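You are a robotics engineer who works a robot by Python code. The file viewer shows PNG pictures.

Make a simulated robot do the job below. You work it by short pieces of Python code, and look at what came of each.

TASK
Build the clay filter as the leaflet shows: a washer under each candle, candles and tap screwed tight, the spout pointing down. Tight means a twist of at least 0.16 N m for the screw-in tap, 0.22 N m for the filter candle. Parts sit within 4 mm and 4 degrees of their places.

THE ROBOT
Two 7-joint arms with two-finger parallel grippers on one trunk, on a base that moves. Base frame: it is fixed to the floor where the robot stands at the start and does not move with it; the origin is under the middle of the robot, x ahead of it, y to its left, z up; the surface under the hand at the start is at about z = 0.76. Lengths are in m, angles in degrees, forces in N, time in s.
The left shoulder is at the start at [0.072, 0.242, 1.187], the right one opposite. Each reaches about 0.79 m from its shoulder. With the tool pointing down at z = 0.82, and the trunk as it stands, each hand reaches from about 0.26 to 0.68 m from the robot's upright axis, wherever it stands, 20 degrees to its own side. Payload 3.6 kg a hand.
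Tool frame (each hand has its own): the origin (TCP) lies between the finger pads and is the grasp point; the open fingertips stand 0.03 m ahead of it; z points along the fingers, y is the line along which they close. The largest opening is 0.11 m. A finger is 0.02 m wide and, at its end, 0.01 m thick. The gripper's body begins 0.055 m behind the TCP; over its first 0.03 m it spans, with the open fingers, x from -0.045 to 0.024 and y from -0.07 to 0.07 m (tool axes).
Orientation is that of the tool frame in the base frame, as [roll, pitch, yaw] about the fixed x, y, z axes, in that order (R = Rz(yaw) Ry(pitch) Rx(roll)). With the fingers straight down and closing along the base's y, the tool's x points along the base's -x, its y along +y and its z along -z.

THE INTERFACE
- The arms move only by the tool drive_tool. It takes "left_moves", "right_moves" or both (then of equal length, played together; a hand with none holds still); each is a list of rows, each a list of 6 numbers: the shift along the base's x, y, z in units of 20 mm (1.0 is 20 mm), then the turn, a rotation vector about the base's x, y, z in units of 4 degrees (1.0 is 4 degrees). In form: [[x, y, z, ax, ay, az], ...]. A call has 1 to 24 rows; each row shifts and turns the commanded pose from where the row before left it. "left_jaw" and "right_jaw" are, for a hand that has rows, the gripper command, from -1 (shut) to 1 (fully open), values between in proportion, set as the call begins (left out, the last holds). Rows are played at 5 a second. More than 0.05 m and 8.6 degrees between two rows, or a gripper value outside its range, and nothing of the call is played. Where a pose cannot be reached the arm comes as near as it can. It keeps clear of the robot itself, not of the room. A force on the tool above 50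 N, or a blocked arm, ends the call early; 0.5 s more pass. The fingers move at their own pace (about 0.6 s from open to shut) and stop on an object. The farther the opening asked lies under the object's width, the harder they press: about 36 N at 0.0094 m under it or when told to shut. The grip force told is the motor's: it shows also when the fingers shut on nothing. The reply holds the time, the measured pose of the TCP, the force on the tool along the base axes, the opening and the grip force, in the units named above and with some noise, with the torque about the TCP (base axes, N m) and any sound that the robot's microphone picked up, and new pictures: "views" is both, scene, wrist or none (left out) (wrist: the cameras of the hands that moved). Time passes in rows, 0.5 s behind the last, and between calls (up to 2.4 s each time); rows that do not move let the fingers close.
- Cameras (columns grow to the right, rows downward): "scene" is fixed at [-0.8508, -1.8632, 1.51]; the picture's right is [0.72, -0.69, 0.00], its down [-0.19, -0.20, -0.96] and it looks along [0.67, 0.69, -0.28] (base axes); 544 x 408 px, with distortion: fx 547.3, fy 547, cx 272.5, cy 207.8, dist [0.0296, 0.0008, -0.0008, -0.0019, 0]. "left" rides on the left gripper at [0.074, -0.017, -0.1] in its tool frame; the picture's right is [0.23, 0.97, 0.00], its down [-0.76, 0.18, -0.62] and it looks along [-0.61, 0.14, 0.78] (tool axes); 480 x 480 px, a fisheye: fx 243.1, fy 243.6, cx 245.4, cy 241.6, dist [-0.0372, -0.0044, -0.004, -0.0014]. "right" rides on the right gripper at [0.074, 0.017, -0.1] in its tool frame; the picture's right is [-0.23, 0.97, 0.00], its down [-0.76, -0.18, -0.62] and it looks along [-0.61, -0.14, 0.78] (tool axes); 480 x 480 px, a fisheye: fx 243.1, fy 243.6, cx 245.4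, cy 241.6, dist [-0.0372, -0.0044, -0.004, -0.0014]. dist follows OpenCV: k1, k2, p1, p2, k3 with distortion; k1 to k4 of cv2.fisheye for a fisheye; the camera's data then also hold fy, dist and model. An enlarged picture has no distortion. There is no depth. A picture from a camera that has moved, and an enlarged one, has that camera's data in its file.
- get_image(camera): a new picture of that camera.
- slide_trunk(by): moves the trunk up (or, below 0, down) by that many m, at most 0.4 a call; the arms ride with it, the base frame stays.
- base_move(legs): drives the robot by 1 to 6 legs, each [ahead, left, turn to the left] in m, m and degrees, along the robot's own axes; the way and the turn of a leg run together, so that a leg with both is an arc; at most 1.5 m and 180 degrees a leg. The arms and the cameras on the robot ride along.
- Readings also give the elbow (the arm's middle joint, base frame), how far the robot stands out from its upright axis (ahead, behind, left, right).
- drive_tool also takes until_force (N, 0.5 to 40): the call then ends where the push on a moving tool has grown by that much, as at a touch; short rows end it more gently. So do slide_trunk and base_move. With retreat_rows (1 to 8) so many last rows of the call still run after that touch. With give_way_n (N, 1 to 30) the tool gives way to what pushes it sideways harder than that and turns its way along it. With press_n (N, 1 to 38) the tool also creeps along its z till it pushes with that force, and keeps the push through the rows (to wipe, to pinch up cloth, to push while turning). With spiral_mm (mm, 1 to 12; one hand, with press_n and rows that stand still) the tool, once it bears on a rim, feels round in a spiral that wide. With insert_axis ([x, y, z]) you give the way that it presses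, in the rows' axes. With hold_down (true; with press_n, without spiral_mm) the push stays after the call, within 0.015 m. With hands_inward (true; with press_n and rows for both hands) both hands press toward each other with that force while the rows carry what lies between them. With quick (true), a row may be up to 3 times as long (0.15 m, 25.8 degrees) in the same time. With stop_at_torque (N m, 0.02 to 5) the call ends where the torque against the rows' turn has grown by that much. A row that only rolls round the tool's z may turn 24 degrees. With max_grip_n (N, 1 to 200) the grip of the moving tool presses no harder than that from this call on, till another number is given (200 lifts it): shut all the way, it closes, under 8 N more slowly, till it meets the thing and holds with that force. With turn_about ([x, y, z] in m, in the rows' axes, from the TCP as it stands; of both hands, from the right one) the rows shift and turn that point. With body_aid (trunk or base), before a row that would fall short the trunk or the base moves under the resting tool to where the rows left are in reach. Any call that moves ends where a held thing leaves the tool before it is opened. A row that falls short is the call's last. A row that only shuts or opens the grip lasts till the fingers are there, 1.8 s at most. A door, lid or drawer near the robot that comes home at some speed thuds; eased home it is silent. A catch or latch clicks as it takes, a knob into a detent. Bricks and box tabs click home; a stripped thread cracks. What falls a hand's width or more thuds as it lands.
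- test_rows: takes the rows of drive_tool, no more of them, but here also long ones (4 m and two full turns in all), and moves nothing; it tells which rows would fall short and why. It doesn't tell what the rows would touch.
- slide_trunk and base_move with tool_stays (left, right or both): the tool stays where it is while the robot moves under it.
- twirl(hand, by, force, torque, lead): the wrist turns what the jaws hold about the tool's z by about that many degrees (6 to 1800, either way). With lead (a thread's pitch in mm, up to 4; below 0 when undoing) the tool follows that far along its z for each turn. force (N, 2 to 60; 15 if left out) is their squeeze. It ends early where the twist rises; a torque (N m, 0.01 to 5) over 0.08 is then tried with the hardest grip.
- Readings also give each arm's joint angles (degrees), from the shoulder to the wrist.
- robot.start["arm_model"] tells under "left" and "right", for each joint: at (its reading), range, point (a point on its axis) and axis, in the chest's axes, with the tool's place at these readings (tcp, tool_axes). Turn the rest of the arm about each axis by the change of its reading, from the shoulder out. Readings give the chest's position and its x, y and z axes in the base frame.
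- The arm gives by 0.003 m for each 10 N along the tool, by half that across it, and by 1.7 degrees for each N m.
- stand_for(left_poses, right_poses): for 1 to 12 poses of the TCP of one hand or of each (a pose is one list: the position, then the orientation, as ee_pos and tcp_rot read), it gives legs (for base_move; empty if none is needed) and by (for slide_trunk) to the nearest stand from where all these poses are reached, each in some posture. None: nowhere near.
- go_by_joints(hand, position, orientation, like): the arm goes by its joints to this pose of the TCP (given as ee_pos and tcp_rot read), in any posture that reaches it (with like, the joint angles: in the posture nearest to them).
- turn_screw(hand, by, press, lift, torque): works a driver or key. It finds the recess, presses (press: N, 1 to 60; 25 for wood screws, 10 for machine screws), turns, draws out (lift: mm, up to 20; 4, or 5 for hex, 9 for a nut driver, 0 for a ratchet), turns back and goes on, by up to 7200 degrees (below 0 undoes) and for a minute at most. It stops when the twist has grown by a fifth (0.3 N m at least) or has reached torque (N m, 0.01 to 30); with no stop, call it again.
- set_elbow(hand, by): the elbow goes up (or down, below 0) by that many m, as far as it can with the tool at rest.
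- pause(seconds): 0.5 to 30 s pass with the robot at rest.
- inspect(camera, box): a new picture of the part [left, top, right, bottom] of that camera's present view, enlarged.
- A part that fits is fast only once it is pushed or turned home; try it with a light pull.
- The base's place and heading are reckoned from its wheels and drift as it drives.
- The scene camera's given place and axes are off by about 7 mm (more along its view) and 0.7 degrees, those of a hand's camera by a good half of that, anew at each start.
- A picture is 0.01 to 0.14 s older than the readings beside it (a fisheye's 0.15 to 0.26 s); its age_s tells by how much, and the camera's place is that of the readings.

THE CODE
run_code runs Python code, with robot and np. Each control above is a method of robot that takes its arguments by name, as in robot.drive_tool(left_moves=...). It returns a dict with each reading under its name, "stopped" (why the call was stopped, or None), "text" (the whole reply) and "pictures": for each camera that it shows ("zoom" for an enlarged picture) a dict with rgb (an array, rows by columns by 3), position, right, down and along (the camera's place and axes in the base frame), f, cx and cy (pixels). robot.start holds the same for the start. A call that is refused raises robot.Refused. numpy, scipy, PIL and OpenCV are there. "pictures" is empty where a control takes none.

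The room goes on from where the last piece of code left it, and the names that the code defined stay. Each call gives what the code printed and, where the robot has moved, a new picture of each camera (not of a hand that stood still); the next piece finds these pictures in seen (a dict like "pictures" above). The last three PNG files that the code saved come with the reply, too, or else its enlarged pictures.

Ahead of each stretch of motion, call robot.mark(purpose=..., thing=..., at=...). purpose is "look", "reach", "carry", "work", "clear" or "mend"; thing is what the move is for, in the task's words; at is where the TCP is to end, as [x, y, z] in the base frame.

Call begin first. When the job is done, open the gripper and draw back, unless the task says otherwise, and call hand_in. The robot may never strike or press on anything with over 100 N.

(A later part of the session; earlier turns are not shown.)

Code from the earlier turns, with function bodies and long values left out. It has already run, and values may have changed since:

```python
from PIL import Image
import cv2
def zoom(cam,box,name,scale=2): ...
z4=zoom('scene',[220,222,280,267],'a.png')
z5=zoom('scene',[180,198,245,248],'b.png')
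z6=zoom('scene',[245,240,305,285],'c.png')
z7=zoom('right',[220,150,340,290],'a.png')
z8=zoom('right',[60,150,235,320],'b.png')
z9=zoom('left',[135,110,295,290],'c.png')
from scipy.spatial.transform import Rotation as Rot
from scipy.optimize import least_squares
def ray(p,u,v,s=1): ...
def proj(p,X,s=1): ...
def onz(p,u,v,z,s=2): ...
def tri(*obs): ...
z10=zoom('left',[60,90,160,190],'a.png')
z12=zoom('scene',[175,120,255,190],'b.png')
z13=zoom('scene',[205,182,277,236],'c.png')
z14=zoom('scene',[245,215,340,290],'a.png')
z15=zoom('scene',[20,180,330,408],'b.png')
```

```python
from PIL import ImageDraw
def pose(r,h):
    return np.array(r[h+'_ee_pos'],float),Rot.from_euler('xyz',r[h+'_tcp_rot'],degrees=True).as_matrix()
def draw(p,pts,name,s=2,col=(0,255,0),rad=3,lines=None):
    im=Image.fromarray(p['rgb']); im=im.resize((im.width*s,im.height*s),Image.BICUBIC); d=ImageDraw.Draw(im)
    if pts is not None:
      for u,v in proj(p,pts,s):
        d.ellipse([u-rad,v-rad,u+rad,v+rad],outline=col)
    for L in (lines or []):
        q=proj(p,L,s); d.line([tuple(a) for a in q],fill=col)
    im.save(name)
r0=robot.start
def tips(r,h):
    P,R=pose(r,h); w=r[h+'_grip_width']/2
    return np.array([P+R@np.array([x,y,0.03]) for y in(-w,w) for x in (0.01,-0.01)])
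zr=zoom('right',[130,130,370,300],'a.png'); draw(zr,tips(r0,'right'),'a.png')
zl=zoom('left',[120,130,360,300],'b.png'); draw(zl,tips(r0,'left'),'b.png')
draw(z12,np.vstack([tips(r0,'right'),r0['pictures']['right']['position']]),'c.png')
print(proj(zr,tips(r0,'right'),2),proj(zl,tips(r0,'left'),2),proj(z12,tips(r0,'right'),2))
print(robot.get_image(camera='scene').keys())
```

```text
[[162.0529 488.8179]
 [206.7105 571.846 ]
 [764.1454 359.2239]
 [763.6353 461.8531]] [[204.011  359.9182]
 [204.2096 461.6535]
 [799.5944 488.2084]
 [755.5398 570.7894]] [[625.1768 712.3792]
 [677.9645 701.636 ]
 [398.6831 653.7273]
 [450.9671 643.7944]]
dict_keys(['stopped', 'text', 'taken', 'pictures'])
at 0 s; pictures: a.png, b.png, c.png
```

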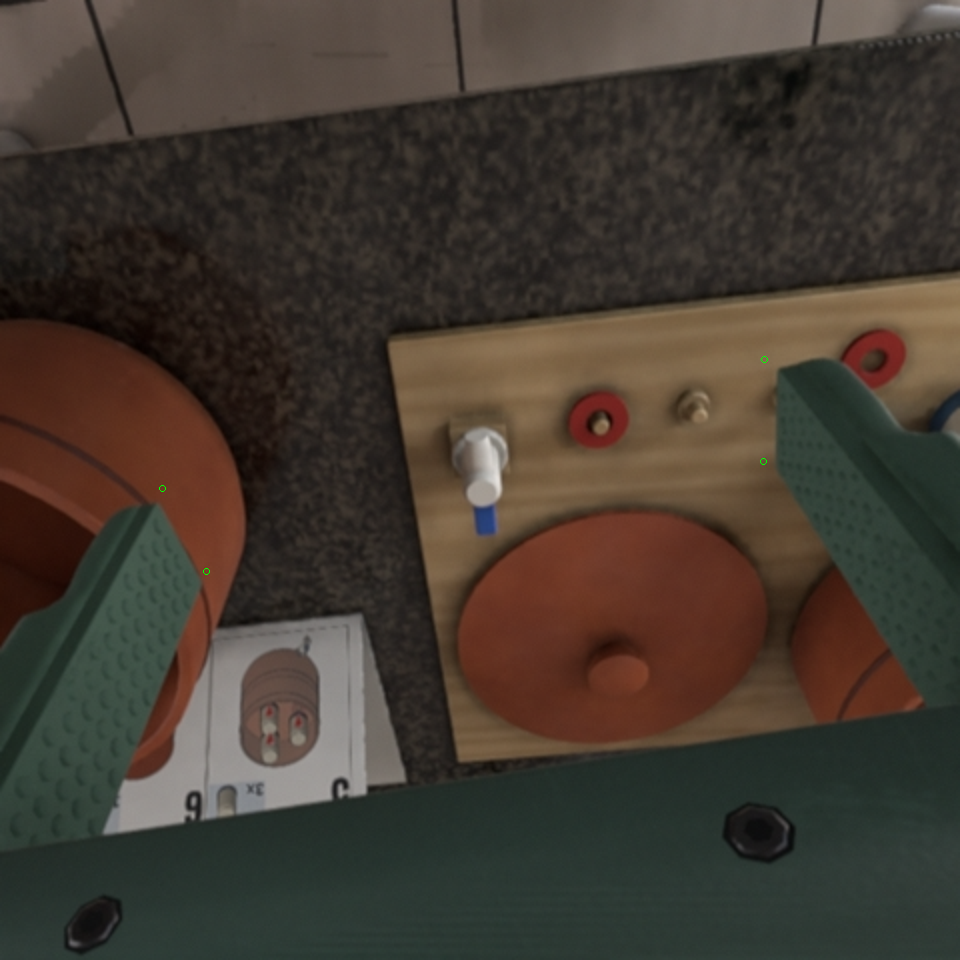

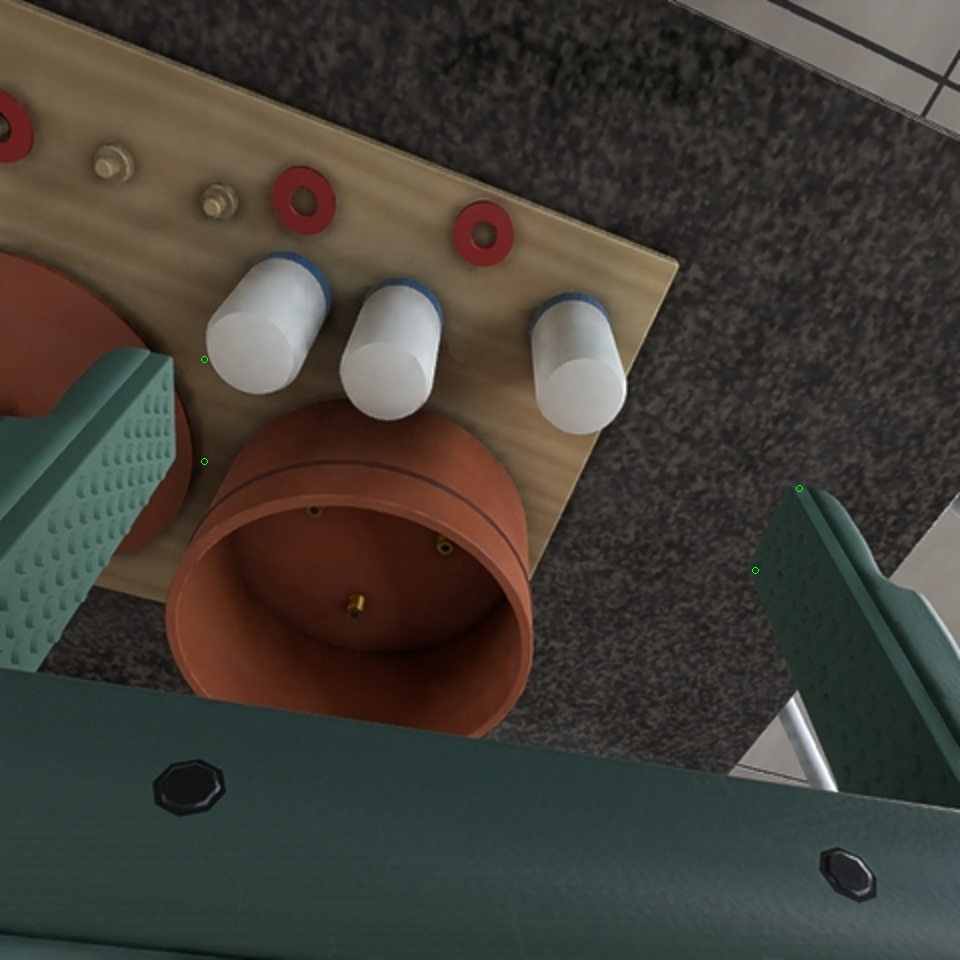

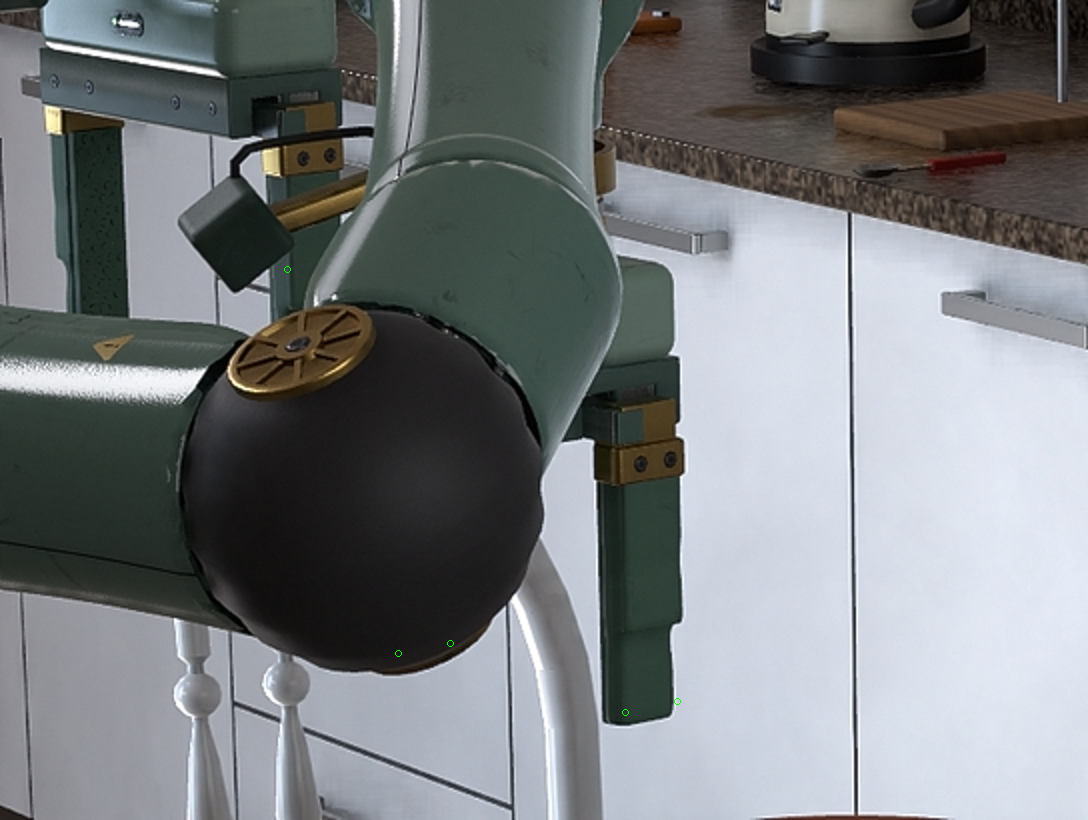

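```python
zf1=zoom('right',[110,10,270,130],'a.png')
zf2=zoom('left',[290,20,440,170],'b.png')
zf3=zoom('scene',[130,300,280,408],'c.png')
```

```text
at 0 s; pictures: a.png, b.png, c.png
```

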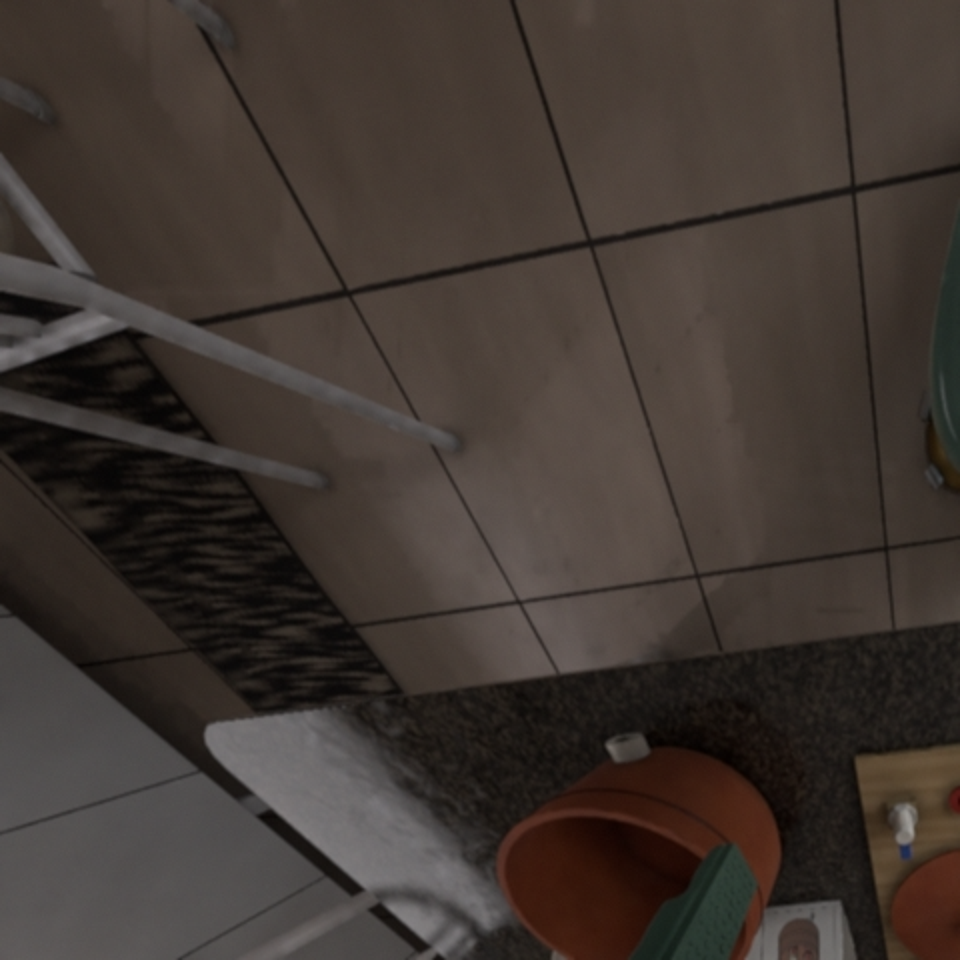

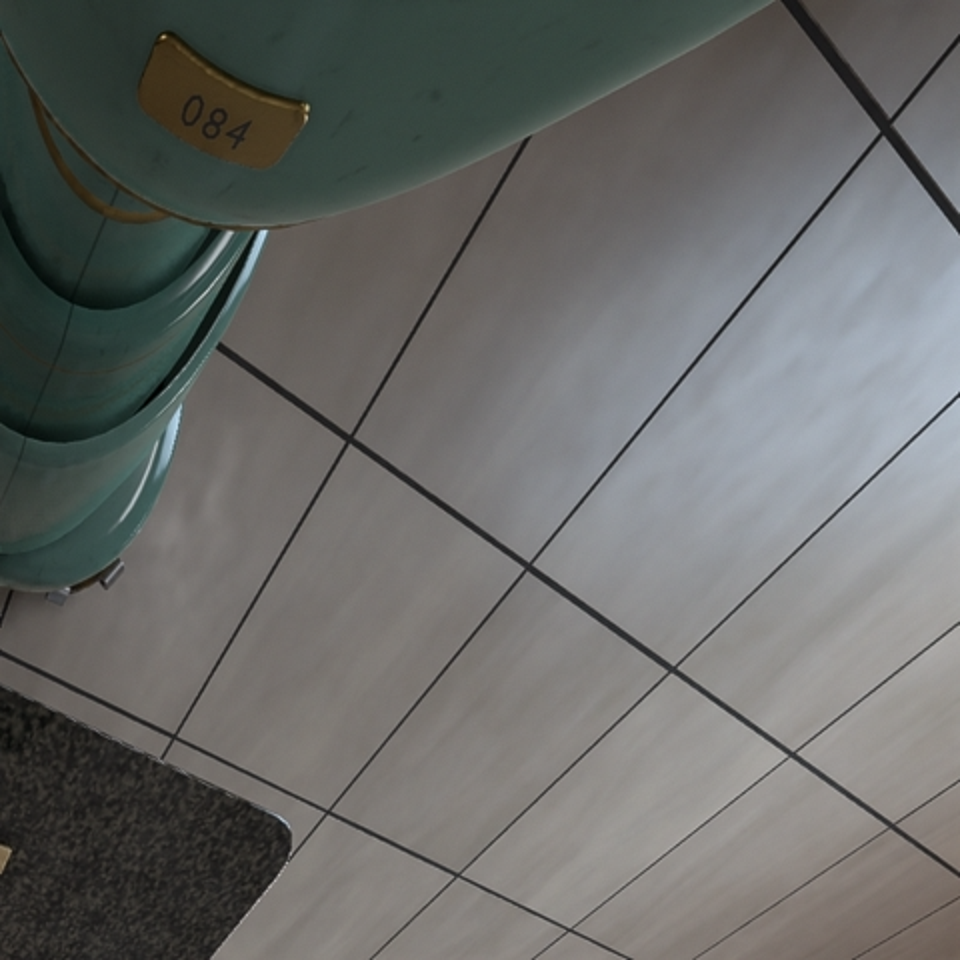

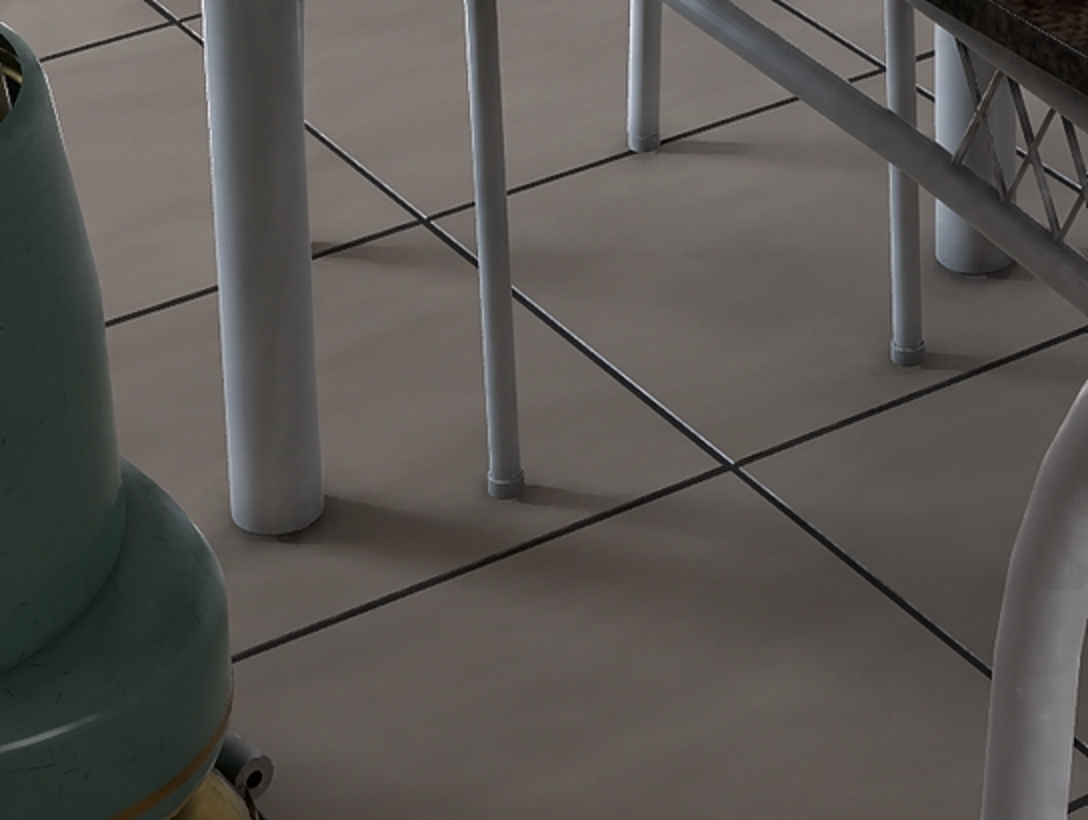

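```python
def zq(cam,u,v,h):
    return robot.inspect(camera=cam,box=[int(u-h),int(v-h),int(u+h),int(v+h)])['pictures']['zoom']
def sheet(ps,name,cols=4,s=1):
    ims=[p['rgb'] if isinstance(p,dict) else p for p in ps]
    H=max(i.shape[0] for i in ims);W=max(i.shape[1] for i in ims)
    rows=(len(ims)+cols-1)//cols
    A=np.zeros((rows*H,cols*W,3),np.uint8)
    for k,i in enumerate(ims): A[k//cols*H:k//cols*H+i.shape[0],k%cols*W:k%cols*W+i.shape[1]]=i
    Image.fromarray(A).resize((int(cols*W*s),int(rows*H*s)),Image.BICUBIC).save(name)
scr={'right':[zq('right',u,v,20) for u,v in [(99,330),(148,330),(330,308),(402,290)]],'left':[zq('left',u,v,20) for u,v in [(85,279),(155,296),(339,319),(388,319)]]}
sheet([np.clip(p['rgb'].astype(float)*2,0,255).astype(np.uint8) for p in scr['right']+scr['left']],'a.png',s=0.5)
tp={'right':[zq('right',u,v,20) for u,v in [(163,224),(337,190)]],'left':[zq('left',u,v,20) for u,v in [(150,188),(326,220)]]}
sheet(tp['right']+tp['left'],'b.png',cols=2)
zs=zoom('scene',[170,108,205,134],'c.png')
```

```text
at 0 s; pictures: a.png, b.png, c.png
```

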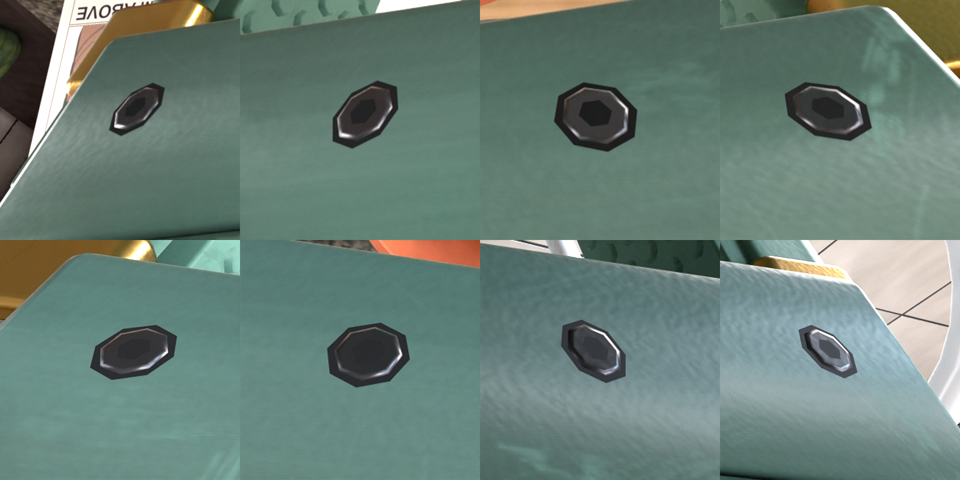

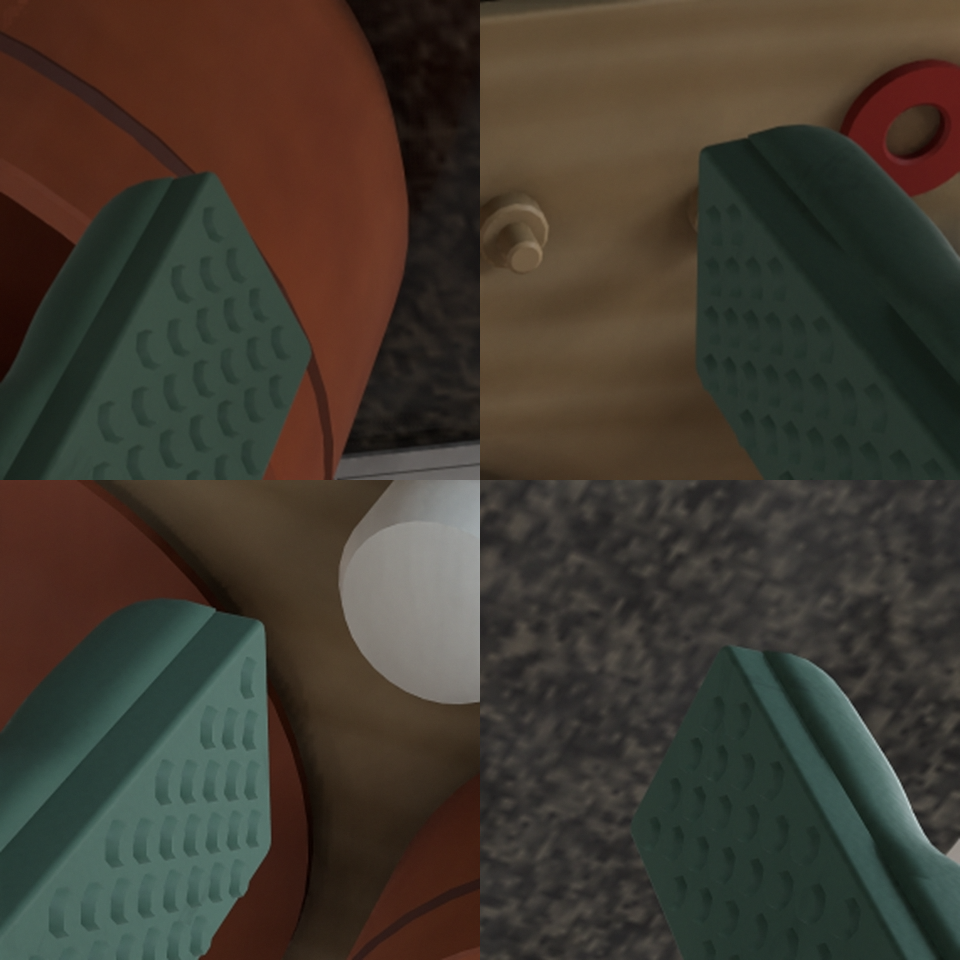

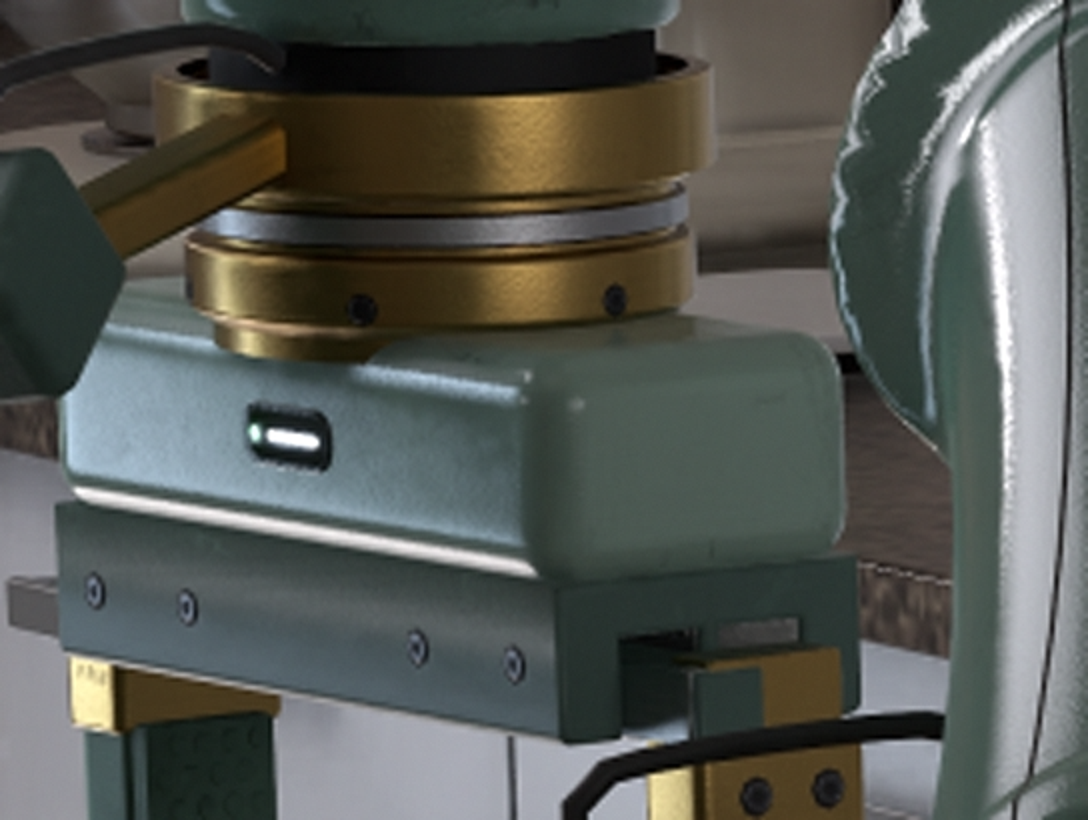

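```python
fl=[('right',zf1,(854,189.5)),('right',zf1,(590,243)),('right',zf1,(347.5,292)),('right',zf1,(886,548)),('right',zf1,(697.5,576)),('right',zf1,(520,602)),
('left',zf2,(350.5,439)),('left',zf2,(529,567)),('left',zf2,(673.5,670)),('left',zf2,(793,755)),('left',zf2,(175,738)),('left',zf2,(329,812.5)),('left',zf2,(458.5,876)),('left',zf2,(570.5,930)),('left',zf2,(886.5,128)),
('scene',zf3,(733,466)),('scene',zf3,(425,220)),('scene',zf3,(176,22)),('scene',z15,(930,803)),('scene',z15,(377,375)),('scene',z15,(6,716)),('scene',z15,(76,342))]
for c,p,(u,v) in fl: print(c,onz(p,u,v,0))
```

```text
right [-0.2263 -0.3007  0.    ]
right [-0.2793 -0.7404  0.    ]
right [-0.3327 -1.1815  0.    ]
right [ 0.2111 -0.3541  0.    ]
right [ 0.1605 -0.7913  0.    ]
right [ 0.1091 -1.2304  0.    ]
left [-0.112   0.5614  0.    ]
left [-0.06    0.9946  0.    ]
left [-0.0089  1.4252  0.    ]
left [0.0418 1.8539 0.    ]
left [0.3235 0.5134 0.    ]
left [0.3734 0.9478 0.    ]
left [0.4242 1.3778 0.    ]
left [0.4731 1.8063 0.    ]
left [-0.4915  1.041   0.    ]
scene [0.6922 0.0431 0.    ]
scene [0.744 0.48  0.   ]
scene [0.7953 0.9181 0.    ]
scene [ 0.6378 -0.3956  0.    ]
scene [ 0.8066  1.2572 -0.    ]
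scene [-0.1263  0.5997  0.    ]
scene [0.4578 1.8138 0.    ]
at 0 s; pictures: none, as the robot has not moved
```

```python
CAMS=['scene','right','left']
CAL={c:np.zeros(6) for c in CAMS}
def cor(p,c,x=None):
    x=CAL[c] if x is None else x
    M=np.array([p['right'],p['down'],p['along']]).T
    U,_,V=np.linalg.svd(M); M=U@V
    q=dict(p); q['position']=np.array(p['position'])+M@x[:3]
    M2=M@Rot.from_rotvec(x[3:]).as_matrix()
    q['right'],q['down'],q['along']=M2.T
    return q
# observation: (cam, picture, u, v, scale, kind, key, sigma_px)
OBS=[]
def ob(c,p,u,v,s,kind,key,sig=1.5):
    M=np.array([p['right'],p['down'],p['along']]).T; U,_,V=np.linalg.svd(M); M=U@V
    o,d=ray(p,u,v,s); dc=M.T@d
    OBS.append(dict(c=c,pos=np.array(p['position']),M=M,dc=dc,kind=kind,key=key,sig=sig/(p['f']*s)*(dc[2]**1.5 if p.get('model') is None else 1)))
e1=np.array([0.993,-0.119]);e2=np.array([0.119,0.993])
for c,p,(u,v) in fl:
    X=onz(p,u,v,0)[:2]-np.array([-0.2263,-0.3007]); i=X@e1/0.44;j=X@e2/0.44
    if abs(i-round(i))<.15 and abs(j-round(j))<.15: ob(c,p,u,v,2,'floor',(round(i),round(j)))
    else: print('skip',c,u,v,i,j)
W={'peg1':[('scene',z4,297,365),('right',z7,504,318),('left',z10,681,543)],
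'peg2':[('scene',z4,160,297),('right',z7,689,298),('left',z9,116,148),('left',z10,829,596)],
'peg3':[('scene',z4,28,232),('left',z9,259,199)],
'tap':[('scene',z4,519,259),('right',z7,280,443),('left',z10,406,515)],
'wA':[('scene',z5,550,623),('left',z9,383,192)],
'wB':[('scene',z5,295,537),('left',z9,626,237)],
'bc1':[('scene',z4,385,660),('right',z7,105,157),('left',z10,355,244)],
'bc2':[('scene',z5,17,468),('left',z9,888,277)],
'sock':[('scene',z6,297,535),('right',z8,408,185)],
'spout':[('scene',z4,409,338),('right',z7,270,336),('left',z10,416,425)],
'leaf':[('right',z8,889,543),('left',z10,330,732)],
}
for k,L in W.items():
    for c,p,u,v in L: ob(c,p,u,v,2,'w',k,2)
def obtool(c,p,u,v,s,r,h,fn,sig=2):
    P,R=pose(r,h)
    ob(c,p,u,v,s,'tool',(P,R,fn),sig)
def tipf(sx,sy,w): return lambda g: np.array([sx*g[4],sy*(w/2+g[5]),g[6]])
def scrf(k): return lambda g: np.array([g[7],[-g[8],-g[9],g[9],g[8]][k],g[10]])
for h,p,(u,v),sx,sy in [('right',tp['right'][0],(211,171),1,-1),('right',tp['right'][0],(312,352),-1,-1),('right',tp['right'][1],(701-480,149),1,1),('right',tp['right'][1],(696-480,376),-1,1),
  ('left',tp['left'][0],(264,621-480),1,-1),('left',tp['left'][0],(271,847-480),-1,-1),('left',tp['left'][1],(727-480,645-480),1,1),('left',tp['left'][1],(631-480,829-480),-1,1)]:
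    obtool(h,p,u,v,1,r0,h,tipf(sx,sy,0.11),4)
for h,L in [('right',[(137,109),(365.5,114.5),(596,117),(828.5,111)]),('left',[(133.5,352),(368.5,355),(593.5,351),(828.5,351.5)])]:
    for k,(u,v) in enumerate(L): obtool(h,scr[h][k],u%240,v%240,0.5,r0,h,scrf(k),3)
for k,(u,v) in zip([3,2,1,0],[(94,591),(187,608),(417,648),(514,665)]): obtool('scene',zs,u,v,2,r0,'left',scrf(k),4)
G0=np.array([-0.2263,-0.3007,-0.1195,0.44, 0.01,0,0.03, 0.024,0.055,0.03,-0.062]); GS=np.array([.1,.1,.1,.1, .0005,.0005,.001, .002,.01,.01,.01])
PT={};GG=G0.copy()
def ba(verbose=True):
    global GG
    keys=sorted({o['key'] for o in OBS if o['kind']=='w'})
    for k in keys:
        if k not in PT:
            A=np.eye(3)*1e-6;b=np.array([.45,-.4,.8])*1e-6
            for o in OBS:
                if o['kind']=='w' and o['key']==k:
                    d=o['M']@o['dc'];Pm=np.eye(3)-np.outer(d,d);A+=Pm;b+=Pm@o['pos']
            PT[k]=np.linalg.solve(A,b)
    ng=len(G0)
    x0=np.concatenate([CAL[c] for c in CAMS]+[GG]+[PT[k] for k in keys])
    cs=np.concatenate([[.005,.005,.01,.008,.008,.008]]+[[.003,.003,.005,.005,.005,.005]]*2)
    def f(x):
        g=x[18:18+ng]; res=[x[:18]/cs,(g-G0)/GS]
        Rc=[Rot.from_rotvec(x[6*i+3:6*i+6]).as_matrix() for i in range(3)]
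        for o in OBS:
            i=CAMS.index(o['c'])
            if o['kind']=='floor':
                a,b=o['key'];X=np.array([g[0]+g[3]*(a*np.cos(g[2])-b*np.sin(g[2])),g[1]+g[3]*(a*np.sin(g[2])+b*np.cos(g[2])),0])
            elif o['kind']=='w':
                j=keys.index(o['key']);X=x[18+ng+3*j:21+ng+3*j]
            else:
                P,R,fn=o['key'];X=P+R@fn(g)
            d=Rc[i].T@(o['M'].T@(X-o['pos'])-x[6*i:6*i+3]); L=np.linalg.norm(d)
            sg=np.sqrt(o['sig']**2+(0 if i==0 else (0.0003/L)**2+0.0005**2))
            res.append(np.cross(d/L,o['dc'])/sg)
        return np.concatenate(res)
    s=least_squares(f,x0,loss='soft_l1',x_scale=0.01)
    x=s.x; sd=np.sqrt(np.diag(np.linalg.pinv(s.jac.T@s.jac)))
    for i,c in enumerate(CAMS): CAL[c]=x[6*i:6*i+6].copy(); print(c,CAL[c],sd[6*i:6*i+6])
    GG=x[18:18+ng].copy();print(GG)
    for j,k in enumerate(keys):
        PT[k]=x[18+ng+3*j:21+ng+3*j].copy()
        if verbose: print(k,PT[k],sd[18+ng+3*j:21+ng+3*j])
    e=np.linalg.norm(s.fun[18+ng:].reshape(-1,3),axis=1)
    print('rms',np.sqrt((e**2).mean()),[(n,OBS[n]['c'],OBS[n]['key'] if OBS[n]['kind']!='tool' else 'tool',round(e[n],1)) for n in np.where(e>2.5)[0]])
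ba()
```

```text
skip scene 377 375 1.9098098952443097 3.7953725879660256
scene [ 0.0028  0.0008 -0.0027  0.0014  0.0029 -0.0033] [0.004  0.0033 0.0041 0.0014 0.0018 0.002 ]
right [-0.0012 -0.0025  0.0027 -0.0019  0.0032  0.0054] [0.0003 0.0007 0.0014 0.0028 0.0021 0.0017]
left [0.0023 0.0007 0.0031 0.0038 0.0044 0.0078] [0.0003 0.0007 0.0014 0.0023 0.0015 0.0016]
[-0.2213 -0.2949 -0.1193  0.4396  0.0097  0.0004  0.0297  0.0231  0.0457  0.0251 -0.0636]
bc1 [ 0.3876 -0.4204  0.7707] [0.0012 0.0008 0.0014]
bc2 [0.4449 0.0528 0.7704] [0.0013 0.0011 0.0013]
leaf [ 0.5788 -0.4976  0.7624] [0.0023 0.0024 0.0034]
peg1 [ 0.4549 -0.3138  0.7907] [0.0012 0.0007 0.0014]
peg2 [ 0.4616 -0.2591  0.7906] [0.0011 0.0007 0.0014]
peg3 [ 0.468  -0.2055  0.7912] [0.0012 0.0008 0.0013]
sock [ 0.305  -0.6195  0.8096] [0.0014 0.0013 0.0015]
spout [ 0.4292 -0.3811  0.8204] [0.0011 0.0007 0.0014]
tap [ 0.4566 -0.3847  0.8323] [0.0011 0.0008 0.0014]
wA [ 0.4581 -0.1606  0.7767] [0.0012 0.0009 0.0014]
wB [ 0.4527 -0.0609  0.7767] [0.0012 0.0009 0.0013]
rms 0.7868919259669127 [(np.int64(19), 'scene', (0, 2), np.float64(3.3)), (np.int64(20), 'scene', (1, 5), np.float64(4.6))]
at 0 s; pictures: none, as the robot has not moved
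```

```python
def circ(c,r,n=72,ax=(0,0,1)):
    ax=np.array(ax,float);ax/=np.linalg.norm(ax)
    a=np.cross(ax,[0,0,1.]) if abs(ax[2])<.9 else np.cross(ax,[1.,0,0]); a/=np.linalg.norm(a); b=np.cross(ax,a)
    t=np.linspace(0,2*np.pi,n+1)[:,None]
    return np.array(c)+r*(np.cos(t)*a+np.sin(t)*b)
def fitcirc(obs,x0,fix={}):
    rays=[ray(cor(p,c),u,v,s) for c,p,s,L in obs for u,v in L]
    def f(x):
        x=x.copy()
        for k,v in fix.items(): x[k]=v
        out=[]
        for o,d in rays:
            X=o+d*(x[2]-o[2])/d[2]; e=X[:2]-x[:2]; n=np.linalg.norm(e); t=np.array([-e[1],e[0],0])/n
            m=np.cross(t,d);m/=np.linalg.norm(m)
            out.append((n-x[3])*abs(m[:2]@e/n))
        return np.array(out)
    s=least_squares(f,np.array(x0,float),x_scale=0.01); x=s.x
    for k,v in fix.items(): x[k]=v
    return x,round(float(np.abs(s.fun).max()),4)
low=fitcirc([('scene',z14,2,[(178,183),(520,75),(868,186),(300,100),(750,104)]),('right',z8,2,[(126,470),(180,370),(160,575),(250,652),(350,705),(640,717)])],[.42,-.63,.91,.11]);print('lower outer',low)
lowi=fitcirc([('scene',z14,2,[(200,178),(847,181),(540,286),(300,254),(750,258)]),('right',z8,2,[(146,470),(330,356),(200,382),(500,396),(570,438)])],[.42,-.63,.91,.10]);print('lower inner',lowi)
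up=fitcirc([('scene',z13,2,[(166,214),(540,115),(906,206),(300,138),(780,137)]),('left',z9,2,[(198,750),(692,770),(240,858),(630,910),(225,668)])],[.66,-.1,.89,.11]);print('upper outer',up)
upi=fitcirc([('scene',z13,2,[(187,210),(884,204),(540,296),(300,273),(780,268)]),('left',z9,2,[(212,750),(430,602),(300,625),(580,645),(679,770)])],[.66,-.1,.89,.1]);print('upper inner',upi)
lid=fitcirc([('right',z7,2,[(236,725),(560,479),(817,670),(500,914),(300,580),(760,545),(330,870),(720,846)]),('scene',z4,2,[(440,235),(520,155),(700,103),(600,357)])],[.6,-.3,.785,.11]);print('lid',lid)
draw(cor(z14,'scene'),None,'a.png',lines=[circ(low[0][:3],low[0][3]),circ(lowi[0][:3],lowi[0][3])])
draw(cor(z13,'scene'),None,'b.png',lines=[circ(up[0][:3],up[0][3]),circ(upi[0][:3],upi[0][3]),circ([*up[0][:2],.78],up[0][3]),circ([*up[0][:2],.77],upi[0][3]-.002)])
draw(cor(z9,'left'),None,'c.png',lines=[circ(up[0][:3],up[0][3]),circ(upi[0][:3],upi[0][3]),circ([*up[0][:2],.786],upi[0][3])])
for u,v in [(399,609),(575,659),(453,745)]: print('stud',onz(cor(z9,'left'),u,v,0.80))
print('edge',[onz(cor(zr,'right'),u,v,0.76) for u,v in [(0,156),(460,92),(860,47)]],[onz(cor(zf1,'right'),u,v,0.76) for u,v in [(400,696),(230,720)]],onz(cor(zf2,'left'),270,814,.76))
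print('chair feet',[onz(cor(zf1,'right'),u,v,0.0) for u,v in [(455,444),(322,481),(228,38),(48,112)]])
print('table leg',onz(cor(zf3,'scene'),278,520,0))
```

```text
lower outer (array([ 0.4287, -0.6336,  0.9191,  0.1088]), 0.0023)
lower inner (array([ 0.4278, -0.6337,  0.9192,  0.1013]), 0.0006)
upper outer (array([ 0.6681, -0.0933,  0.8991,  0.1077]), 0.0004)
upper inner (array([ 0.6676, -0.0934,  0.8996,  0.1016]), 0.0008)
lid (array([ 0.6277, -0.326 ,  0.7828,  0.1082]), 0.0016)
stud [ 0.6408 -0.1355  0.8   ]
stud [ 0.6514 -0.0454  0.8   ]
stud [ 0.7219 -0.1     0.8   ]
edge [array([ 0.257 , -0.5824,  0.76  ]), array([ 0.2829, -0.3555,  0.76  ]), array([ 0.308 , -0.1722,  0.76  ])] [array([ 0.2258, -0.843 ,  0.76  ]), array([ 0.2044, -1.0328,  0.76  ])] [0.3632 0.2791 0.76  ]
chair feet [array([-0.1366, -1.1448,  0.    ]), array([-0.1558, -1.4566,  0.    ]), array([-0.5309, -1.1145,  0.    ]), array([-0.5514, -1.4357,  0.    ])]
table leg [0.4376 0.1979 0.    ]
at 0 s; pictures: a.png, b.png, c.png
```

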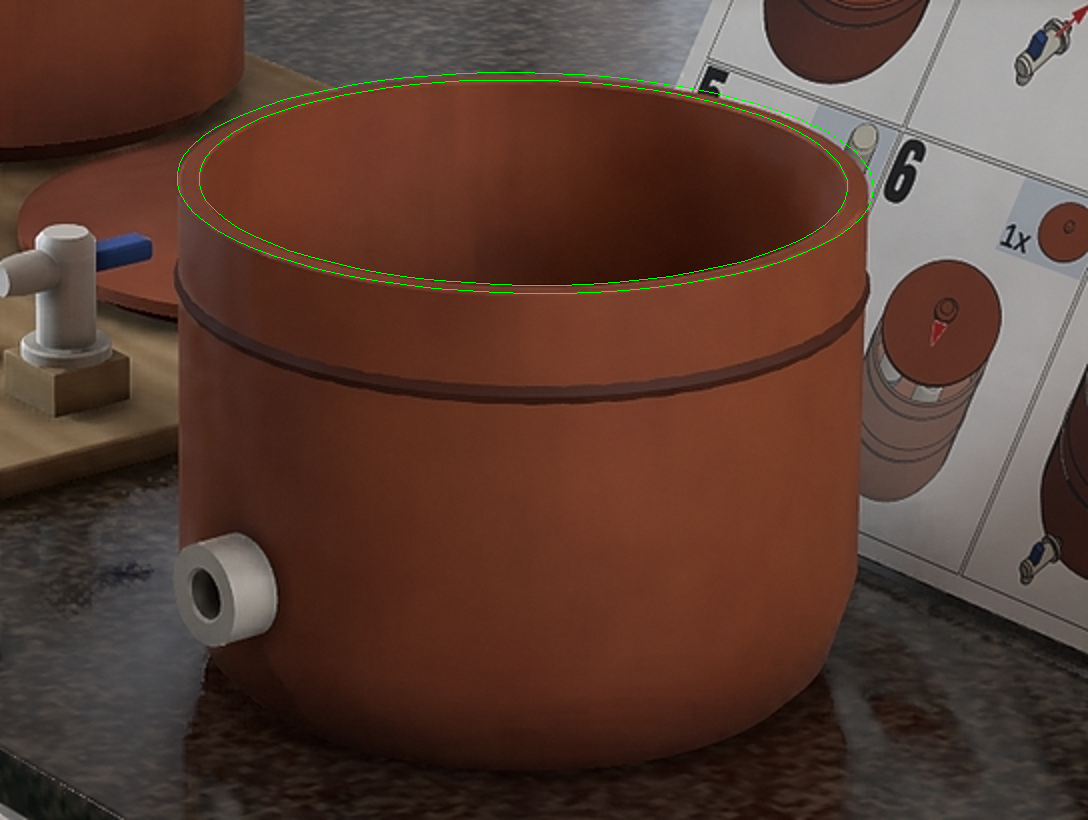

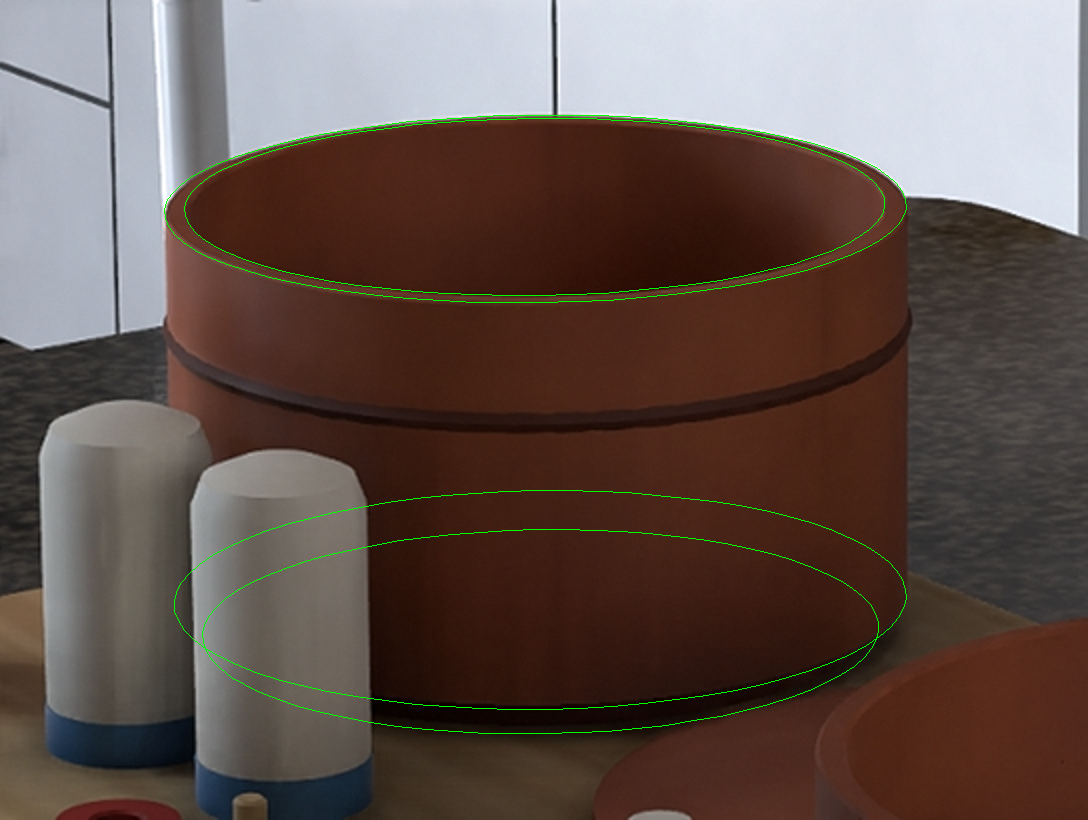

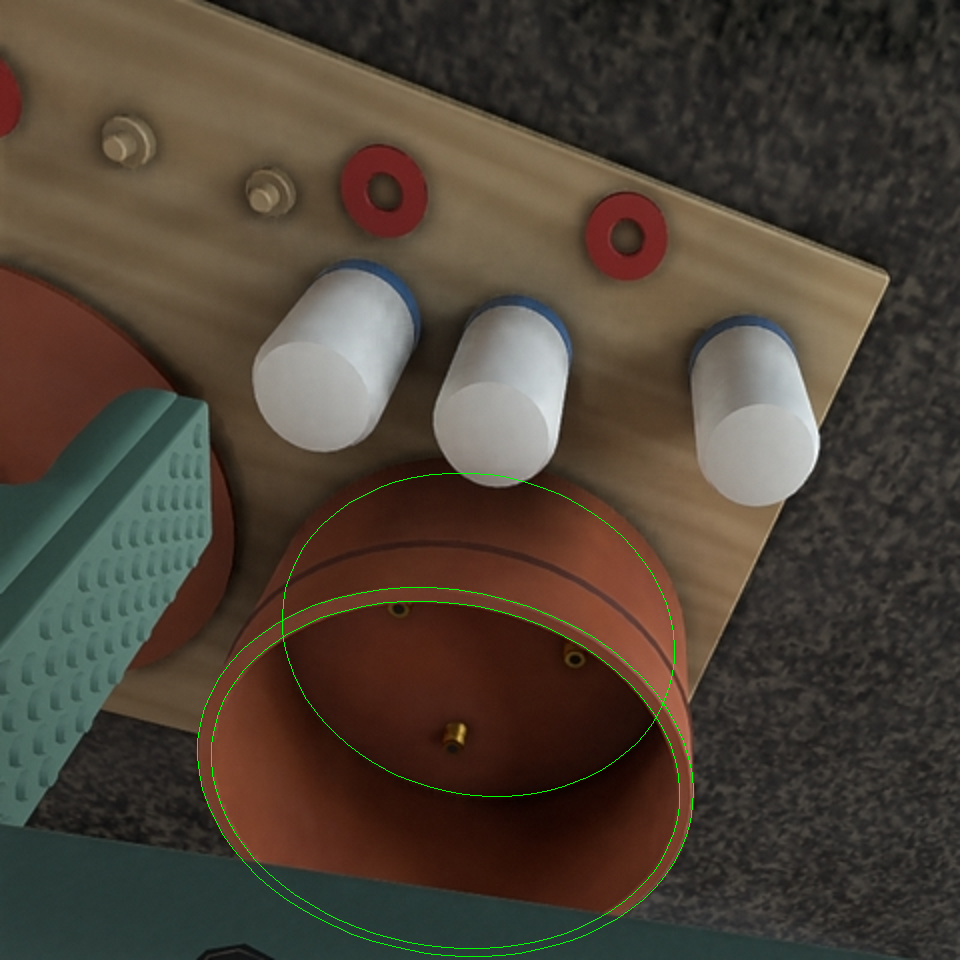

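```python
YAW=GG[2]; EX=np.array([np.cos(YAW),np.sin(YAW),0]); EY=np.array([-np.sin(YAW),np.cos(YAW),0]); EZ=np.array([0,0,1.])
T=PT['tap'].copy()
c4=cor(z4,'scene')
def onplane(p,u,v,P0,n,s=2):
    o,d=ray(p,u,v,s); return o+d*((P0-o)@n)/(d@n)
nv=T-c4['position'];nv[2]=0;nv/=np.linalg.norm(nv); rv=np.cross(nv,EZ)
for nm,(u,v) in dict(bodyL=(470,400),bodyR=(569,400),flL=(445,446),flR=(596,442),flLb=(446,461),flRb=(596,457)).items():
    X=onplane(c4,u,v,T,nv); print(nm,round((X-T)@rv,4),round(X[2],4))
for nm,(u,v,off) in dict(levtop=(662,272,-.004),levbot=(662,302,-.004),lev0top=(571,286,-.004),lev0bot=(571,324,-.004),sptop=(404,309,0),spbot=(414,367,0)).items():
    X=onplane(c4,u,v,T+off*EY,EY); print(nm,round((X-T)@EX,4),round(X[2],4))
Bc=onz(c4,502,563,0.7705); print('block corner',Bc,onplane(c4,502,497,Bc,nv))
c6=cor(z6,'scene');S=PT['sock'].copy()
draw(c6,None,'a.png',lines=[circ(S,0.016,ax=EX),circ(S,0.007,ax=EX),circ(S+0.016*EX,0.016,ax=EX)])
AM=robot.start['arm_model']
def fk(h,q,r):
    m=AM[h];R=np.eye(3);t=np.zeros(3);pts=[]
    for i in range(7):
        a=np.array(m['axis'][i]);a=a/np.linalg.norm(a);p=np.array(m['point'][i])
        pts.append(R@p+t)
        Ri=Rot.from_rotvec(a*np.radians(q[i]-m['at'][i])).as_matrix()
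        t=R@(p-Ri@p)+t;R=R@Ri
    C=np.array(r['chest axes']).T;c=np.array(r['chest position'])
    return c+C@(R@np.array(m['tcp'])+t),C@R@np.array(m['tool_axes']).T,[c+C@p for p in pts]
print(fk('right',r0['right_joint angles'],r0))
def ik(h,P,R,q0,r,w=0.002):
    lo,hi=np.array(AM[h]['range']).T; q0=np.clip(np.array(q0,float),lo+1.1,hi-1.1)
    def f(q):
        p,Rr,_=fk(h,q,r)
        return np.concatenate([(p-P)*100,Rot.from_matrix(Rr@R.T).as_rotvec()*20,(q-q0)*w])
    s=least_squares(f,q0,bounds=(lo+1,hi-1),max_nfev=60)
    return s.x,np.linalg.norm(s.fun[:6])
def frame(z,x):
    z=np.array(z,float);z/=np.linalg.norm(z);x=np.array(x,float);x=x-z*(x@z);x/=np.linalg.norm(x)
    return np.array([x,np.cross(z,x),z]).T
Rd=frame(-EZ,-EX)
q,e=ik('right',T,Rd,r0['right_joint angles'],r0);print(q,e,fk('right',q,r0)[2][3])
Rh=frame(EX,-EZ)
rng=np.random.default_rng(0);lo,hi=np.array(AM['right']['range']).T
for k in range(14):
    q,e=ik('right',S-0.04*EX,Rh,rng.uniform(lo,hi),r0)
    if e<.1: print(q.round(0),round(e,3),fk('right',q,r0)[2][3])
```

```text
bodyL -0.0106 0.8009
bodyR 0.0103 0.8007
flL -0.0159 0.7907
flR 0.0159 0.7912
flLb -0.0157 0.7873
flRb 0.0159 0.7878
levtop 0.034 0.8234
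levbot 0.034 0.8167
lev0top 0.0105 0.8251
lev0bot 0.0104 0.8167
sptop -0.0292 0.8271
spbot -0.0268 0.8138
block corner [ 0.4426 -0.3944  0.7705] [ 0.4427 -0.3945  0.7852]
(array([ 0.3053, -0.3637,  1.108 ]), array([[-1.    , -0.001 ,  0.0016],
       [-0.0009,  1.    , -0.0004],
       [-0.0016, -0.0004, -1.    ]]), [array([ 0.0713, -0.1744,  1.1866]), array([ 0.0713, -0.2424,  1.1867]), array([ 0.0764, -0.3359,  1.184 ]), array([ 0.1141, -0.5528,  1.1908]), array([ 0.1884, -0.5058,  1.231 ]), array([ 0.3051, -0.3635,  1.298 ]), array([ 0.3051, -0.3636,  1.243 ])])
[  41.7412   57.7021  -43.5169   96.7949   97.011  -106.8311   68.5502] 0.0018247645868460858 [ 0.1902 -0.4954  1.045 ]
[  50.   72. -146.   74.   68.  125.  -37.] 0.002 [ 0.1261 -0.535   1.0889]
[ -34.   32.   30.   74. -163.  -54. -125.] 0.004 [-0.0827 -0.4218  0.981 ]
[  18.    8.  102.   74.  115. -114.  -62.] 0.005 [ 0.1183 -0.316   0.8857]
[  14.    8.   96.   74. -130.  107.   47.] 0.001 [ 0.0967 -0.3127  0.8823]
[ -38.   39.   21.   74. -144.  -56. -136.] 0.002 [-0.0802 -0.4489  1.0062]
[ -19.   76.  -54.   74.  -62.  -98. -146.] 0.005 [ 0.0423 -0.5398  1.0921]
[  23.   78. -108.   74.  -43. -112. -139.] 0.004 [ 0.0867 -0.5415  1.0944]
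[  16.   78.  -99.   74.  -46. -110. -140.] 0.001 [ 0.0797 -0.5418  1.0945]
[ -4.   9.  73.  74. 132. -82. -77.] 0.008 [ 0.0155 -0.3204  0.8883]
[  -0.    8.   78.   74. -102.   87.   55.] 0.003 [ 0.0314 -0.3163  0.8848]
at 0 s; pictures: a.png
```

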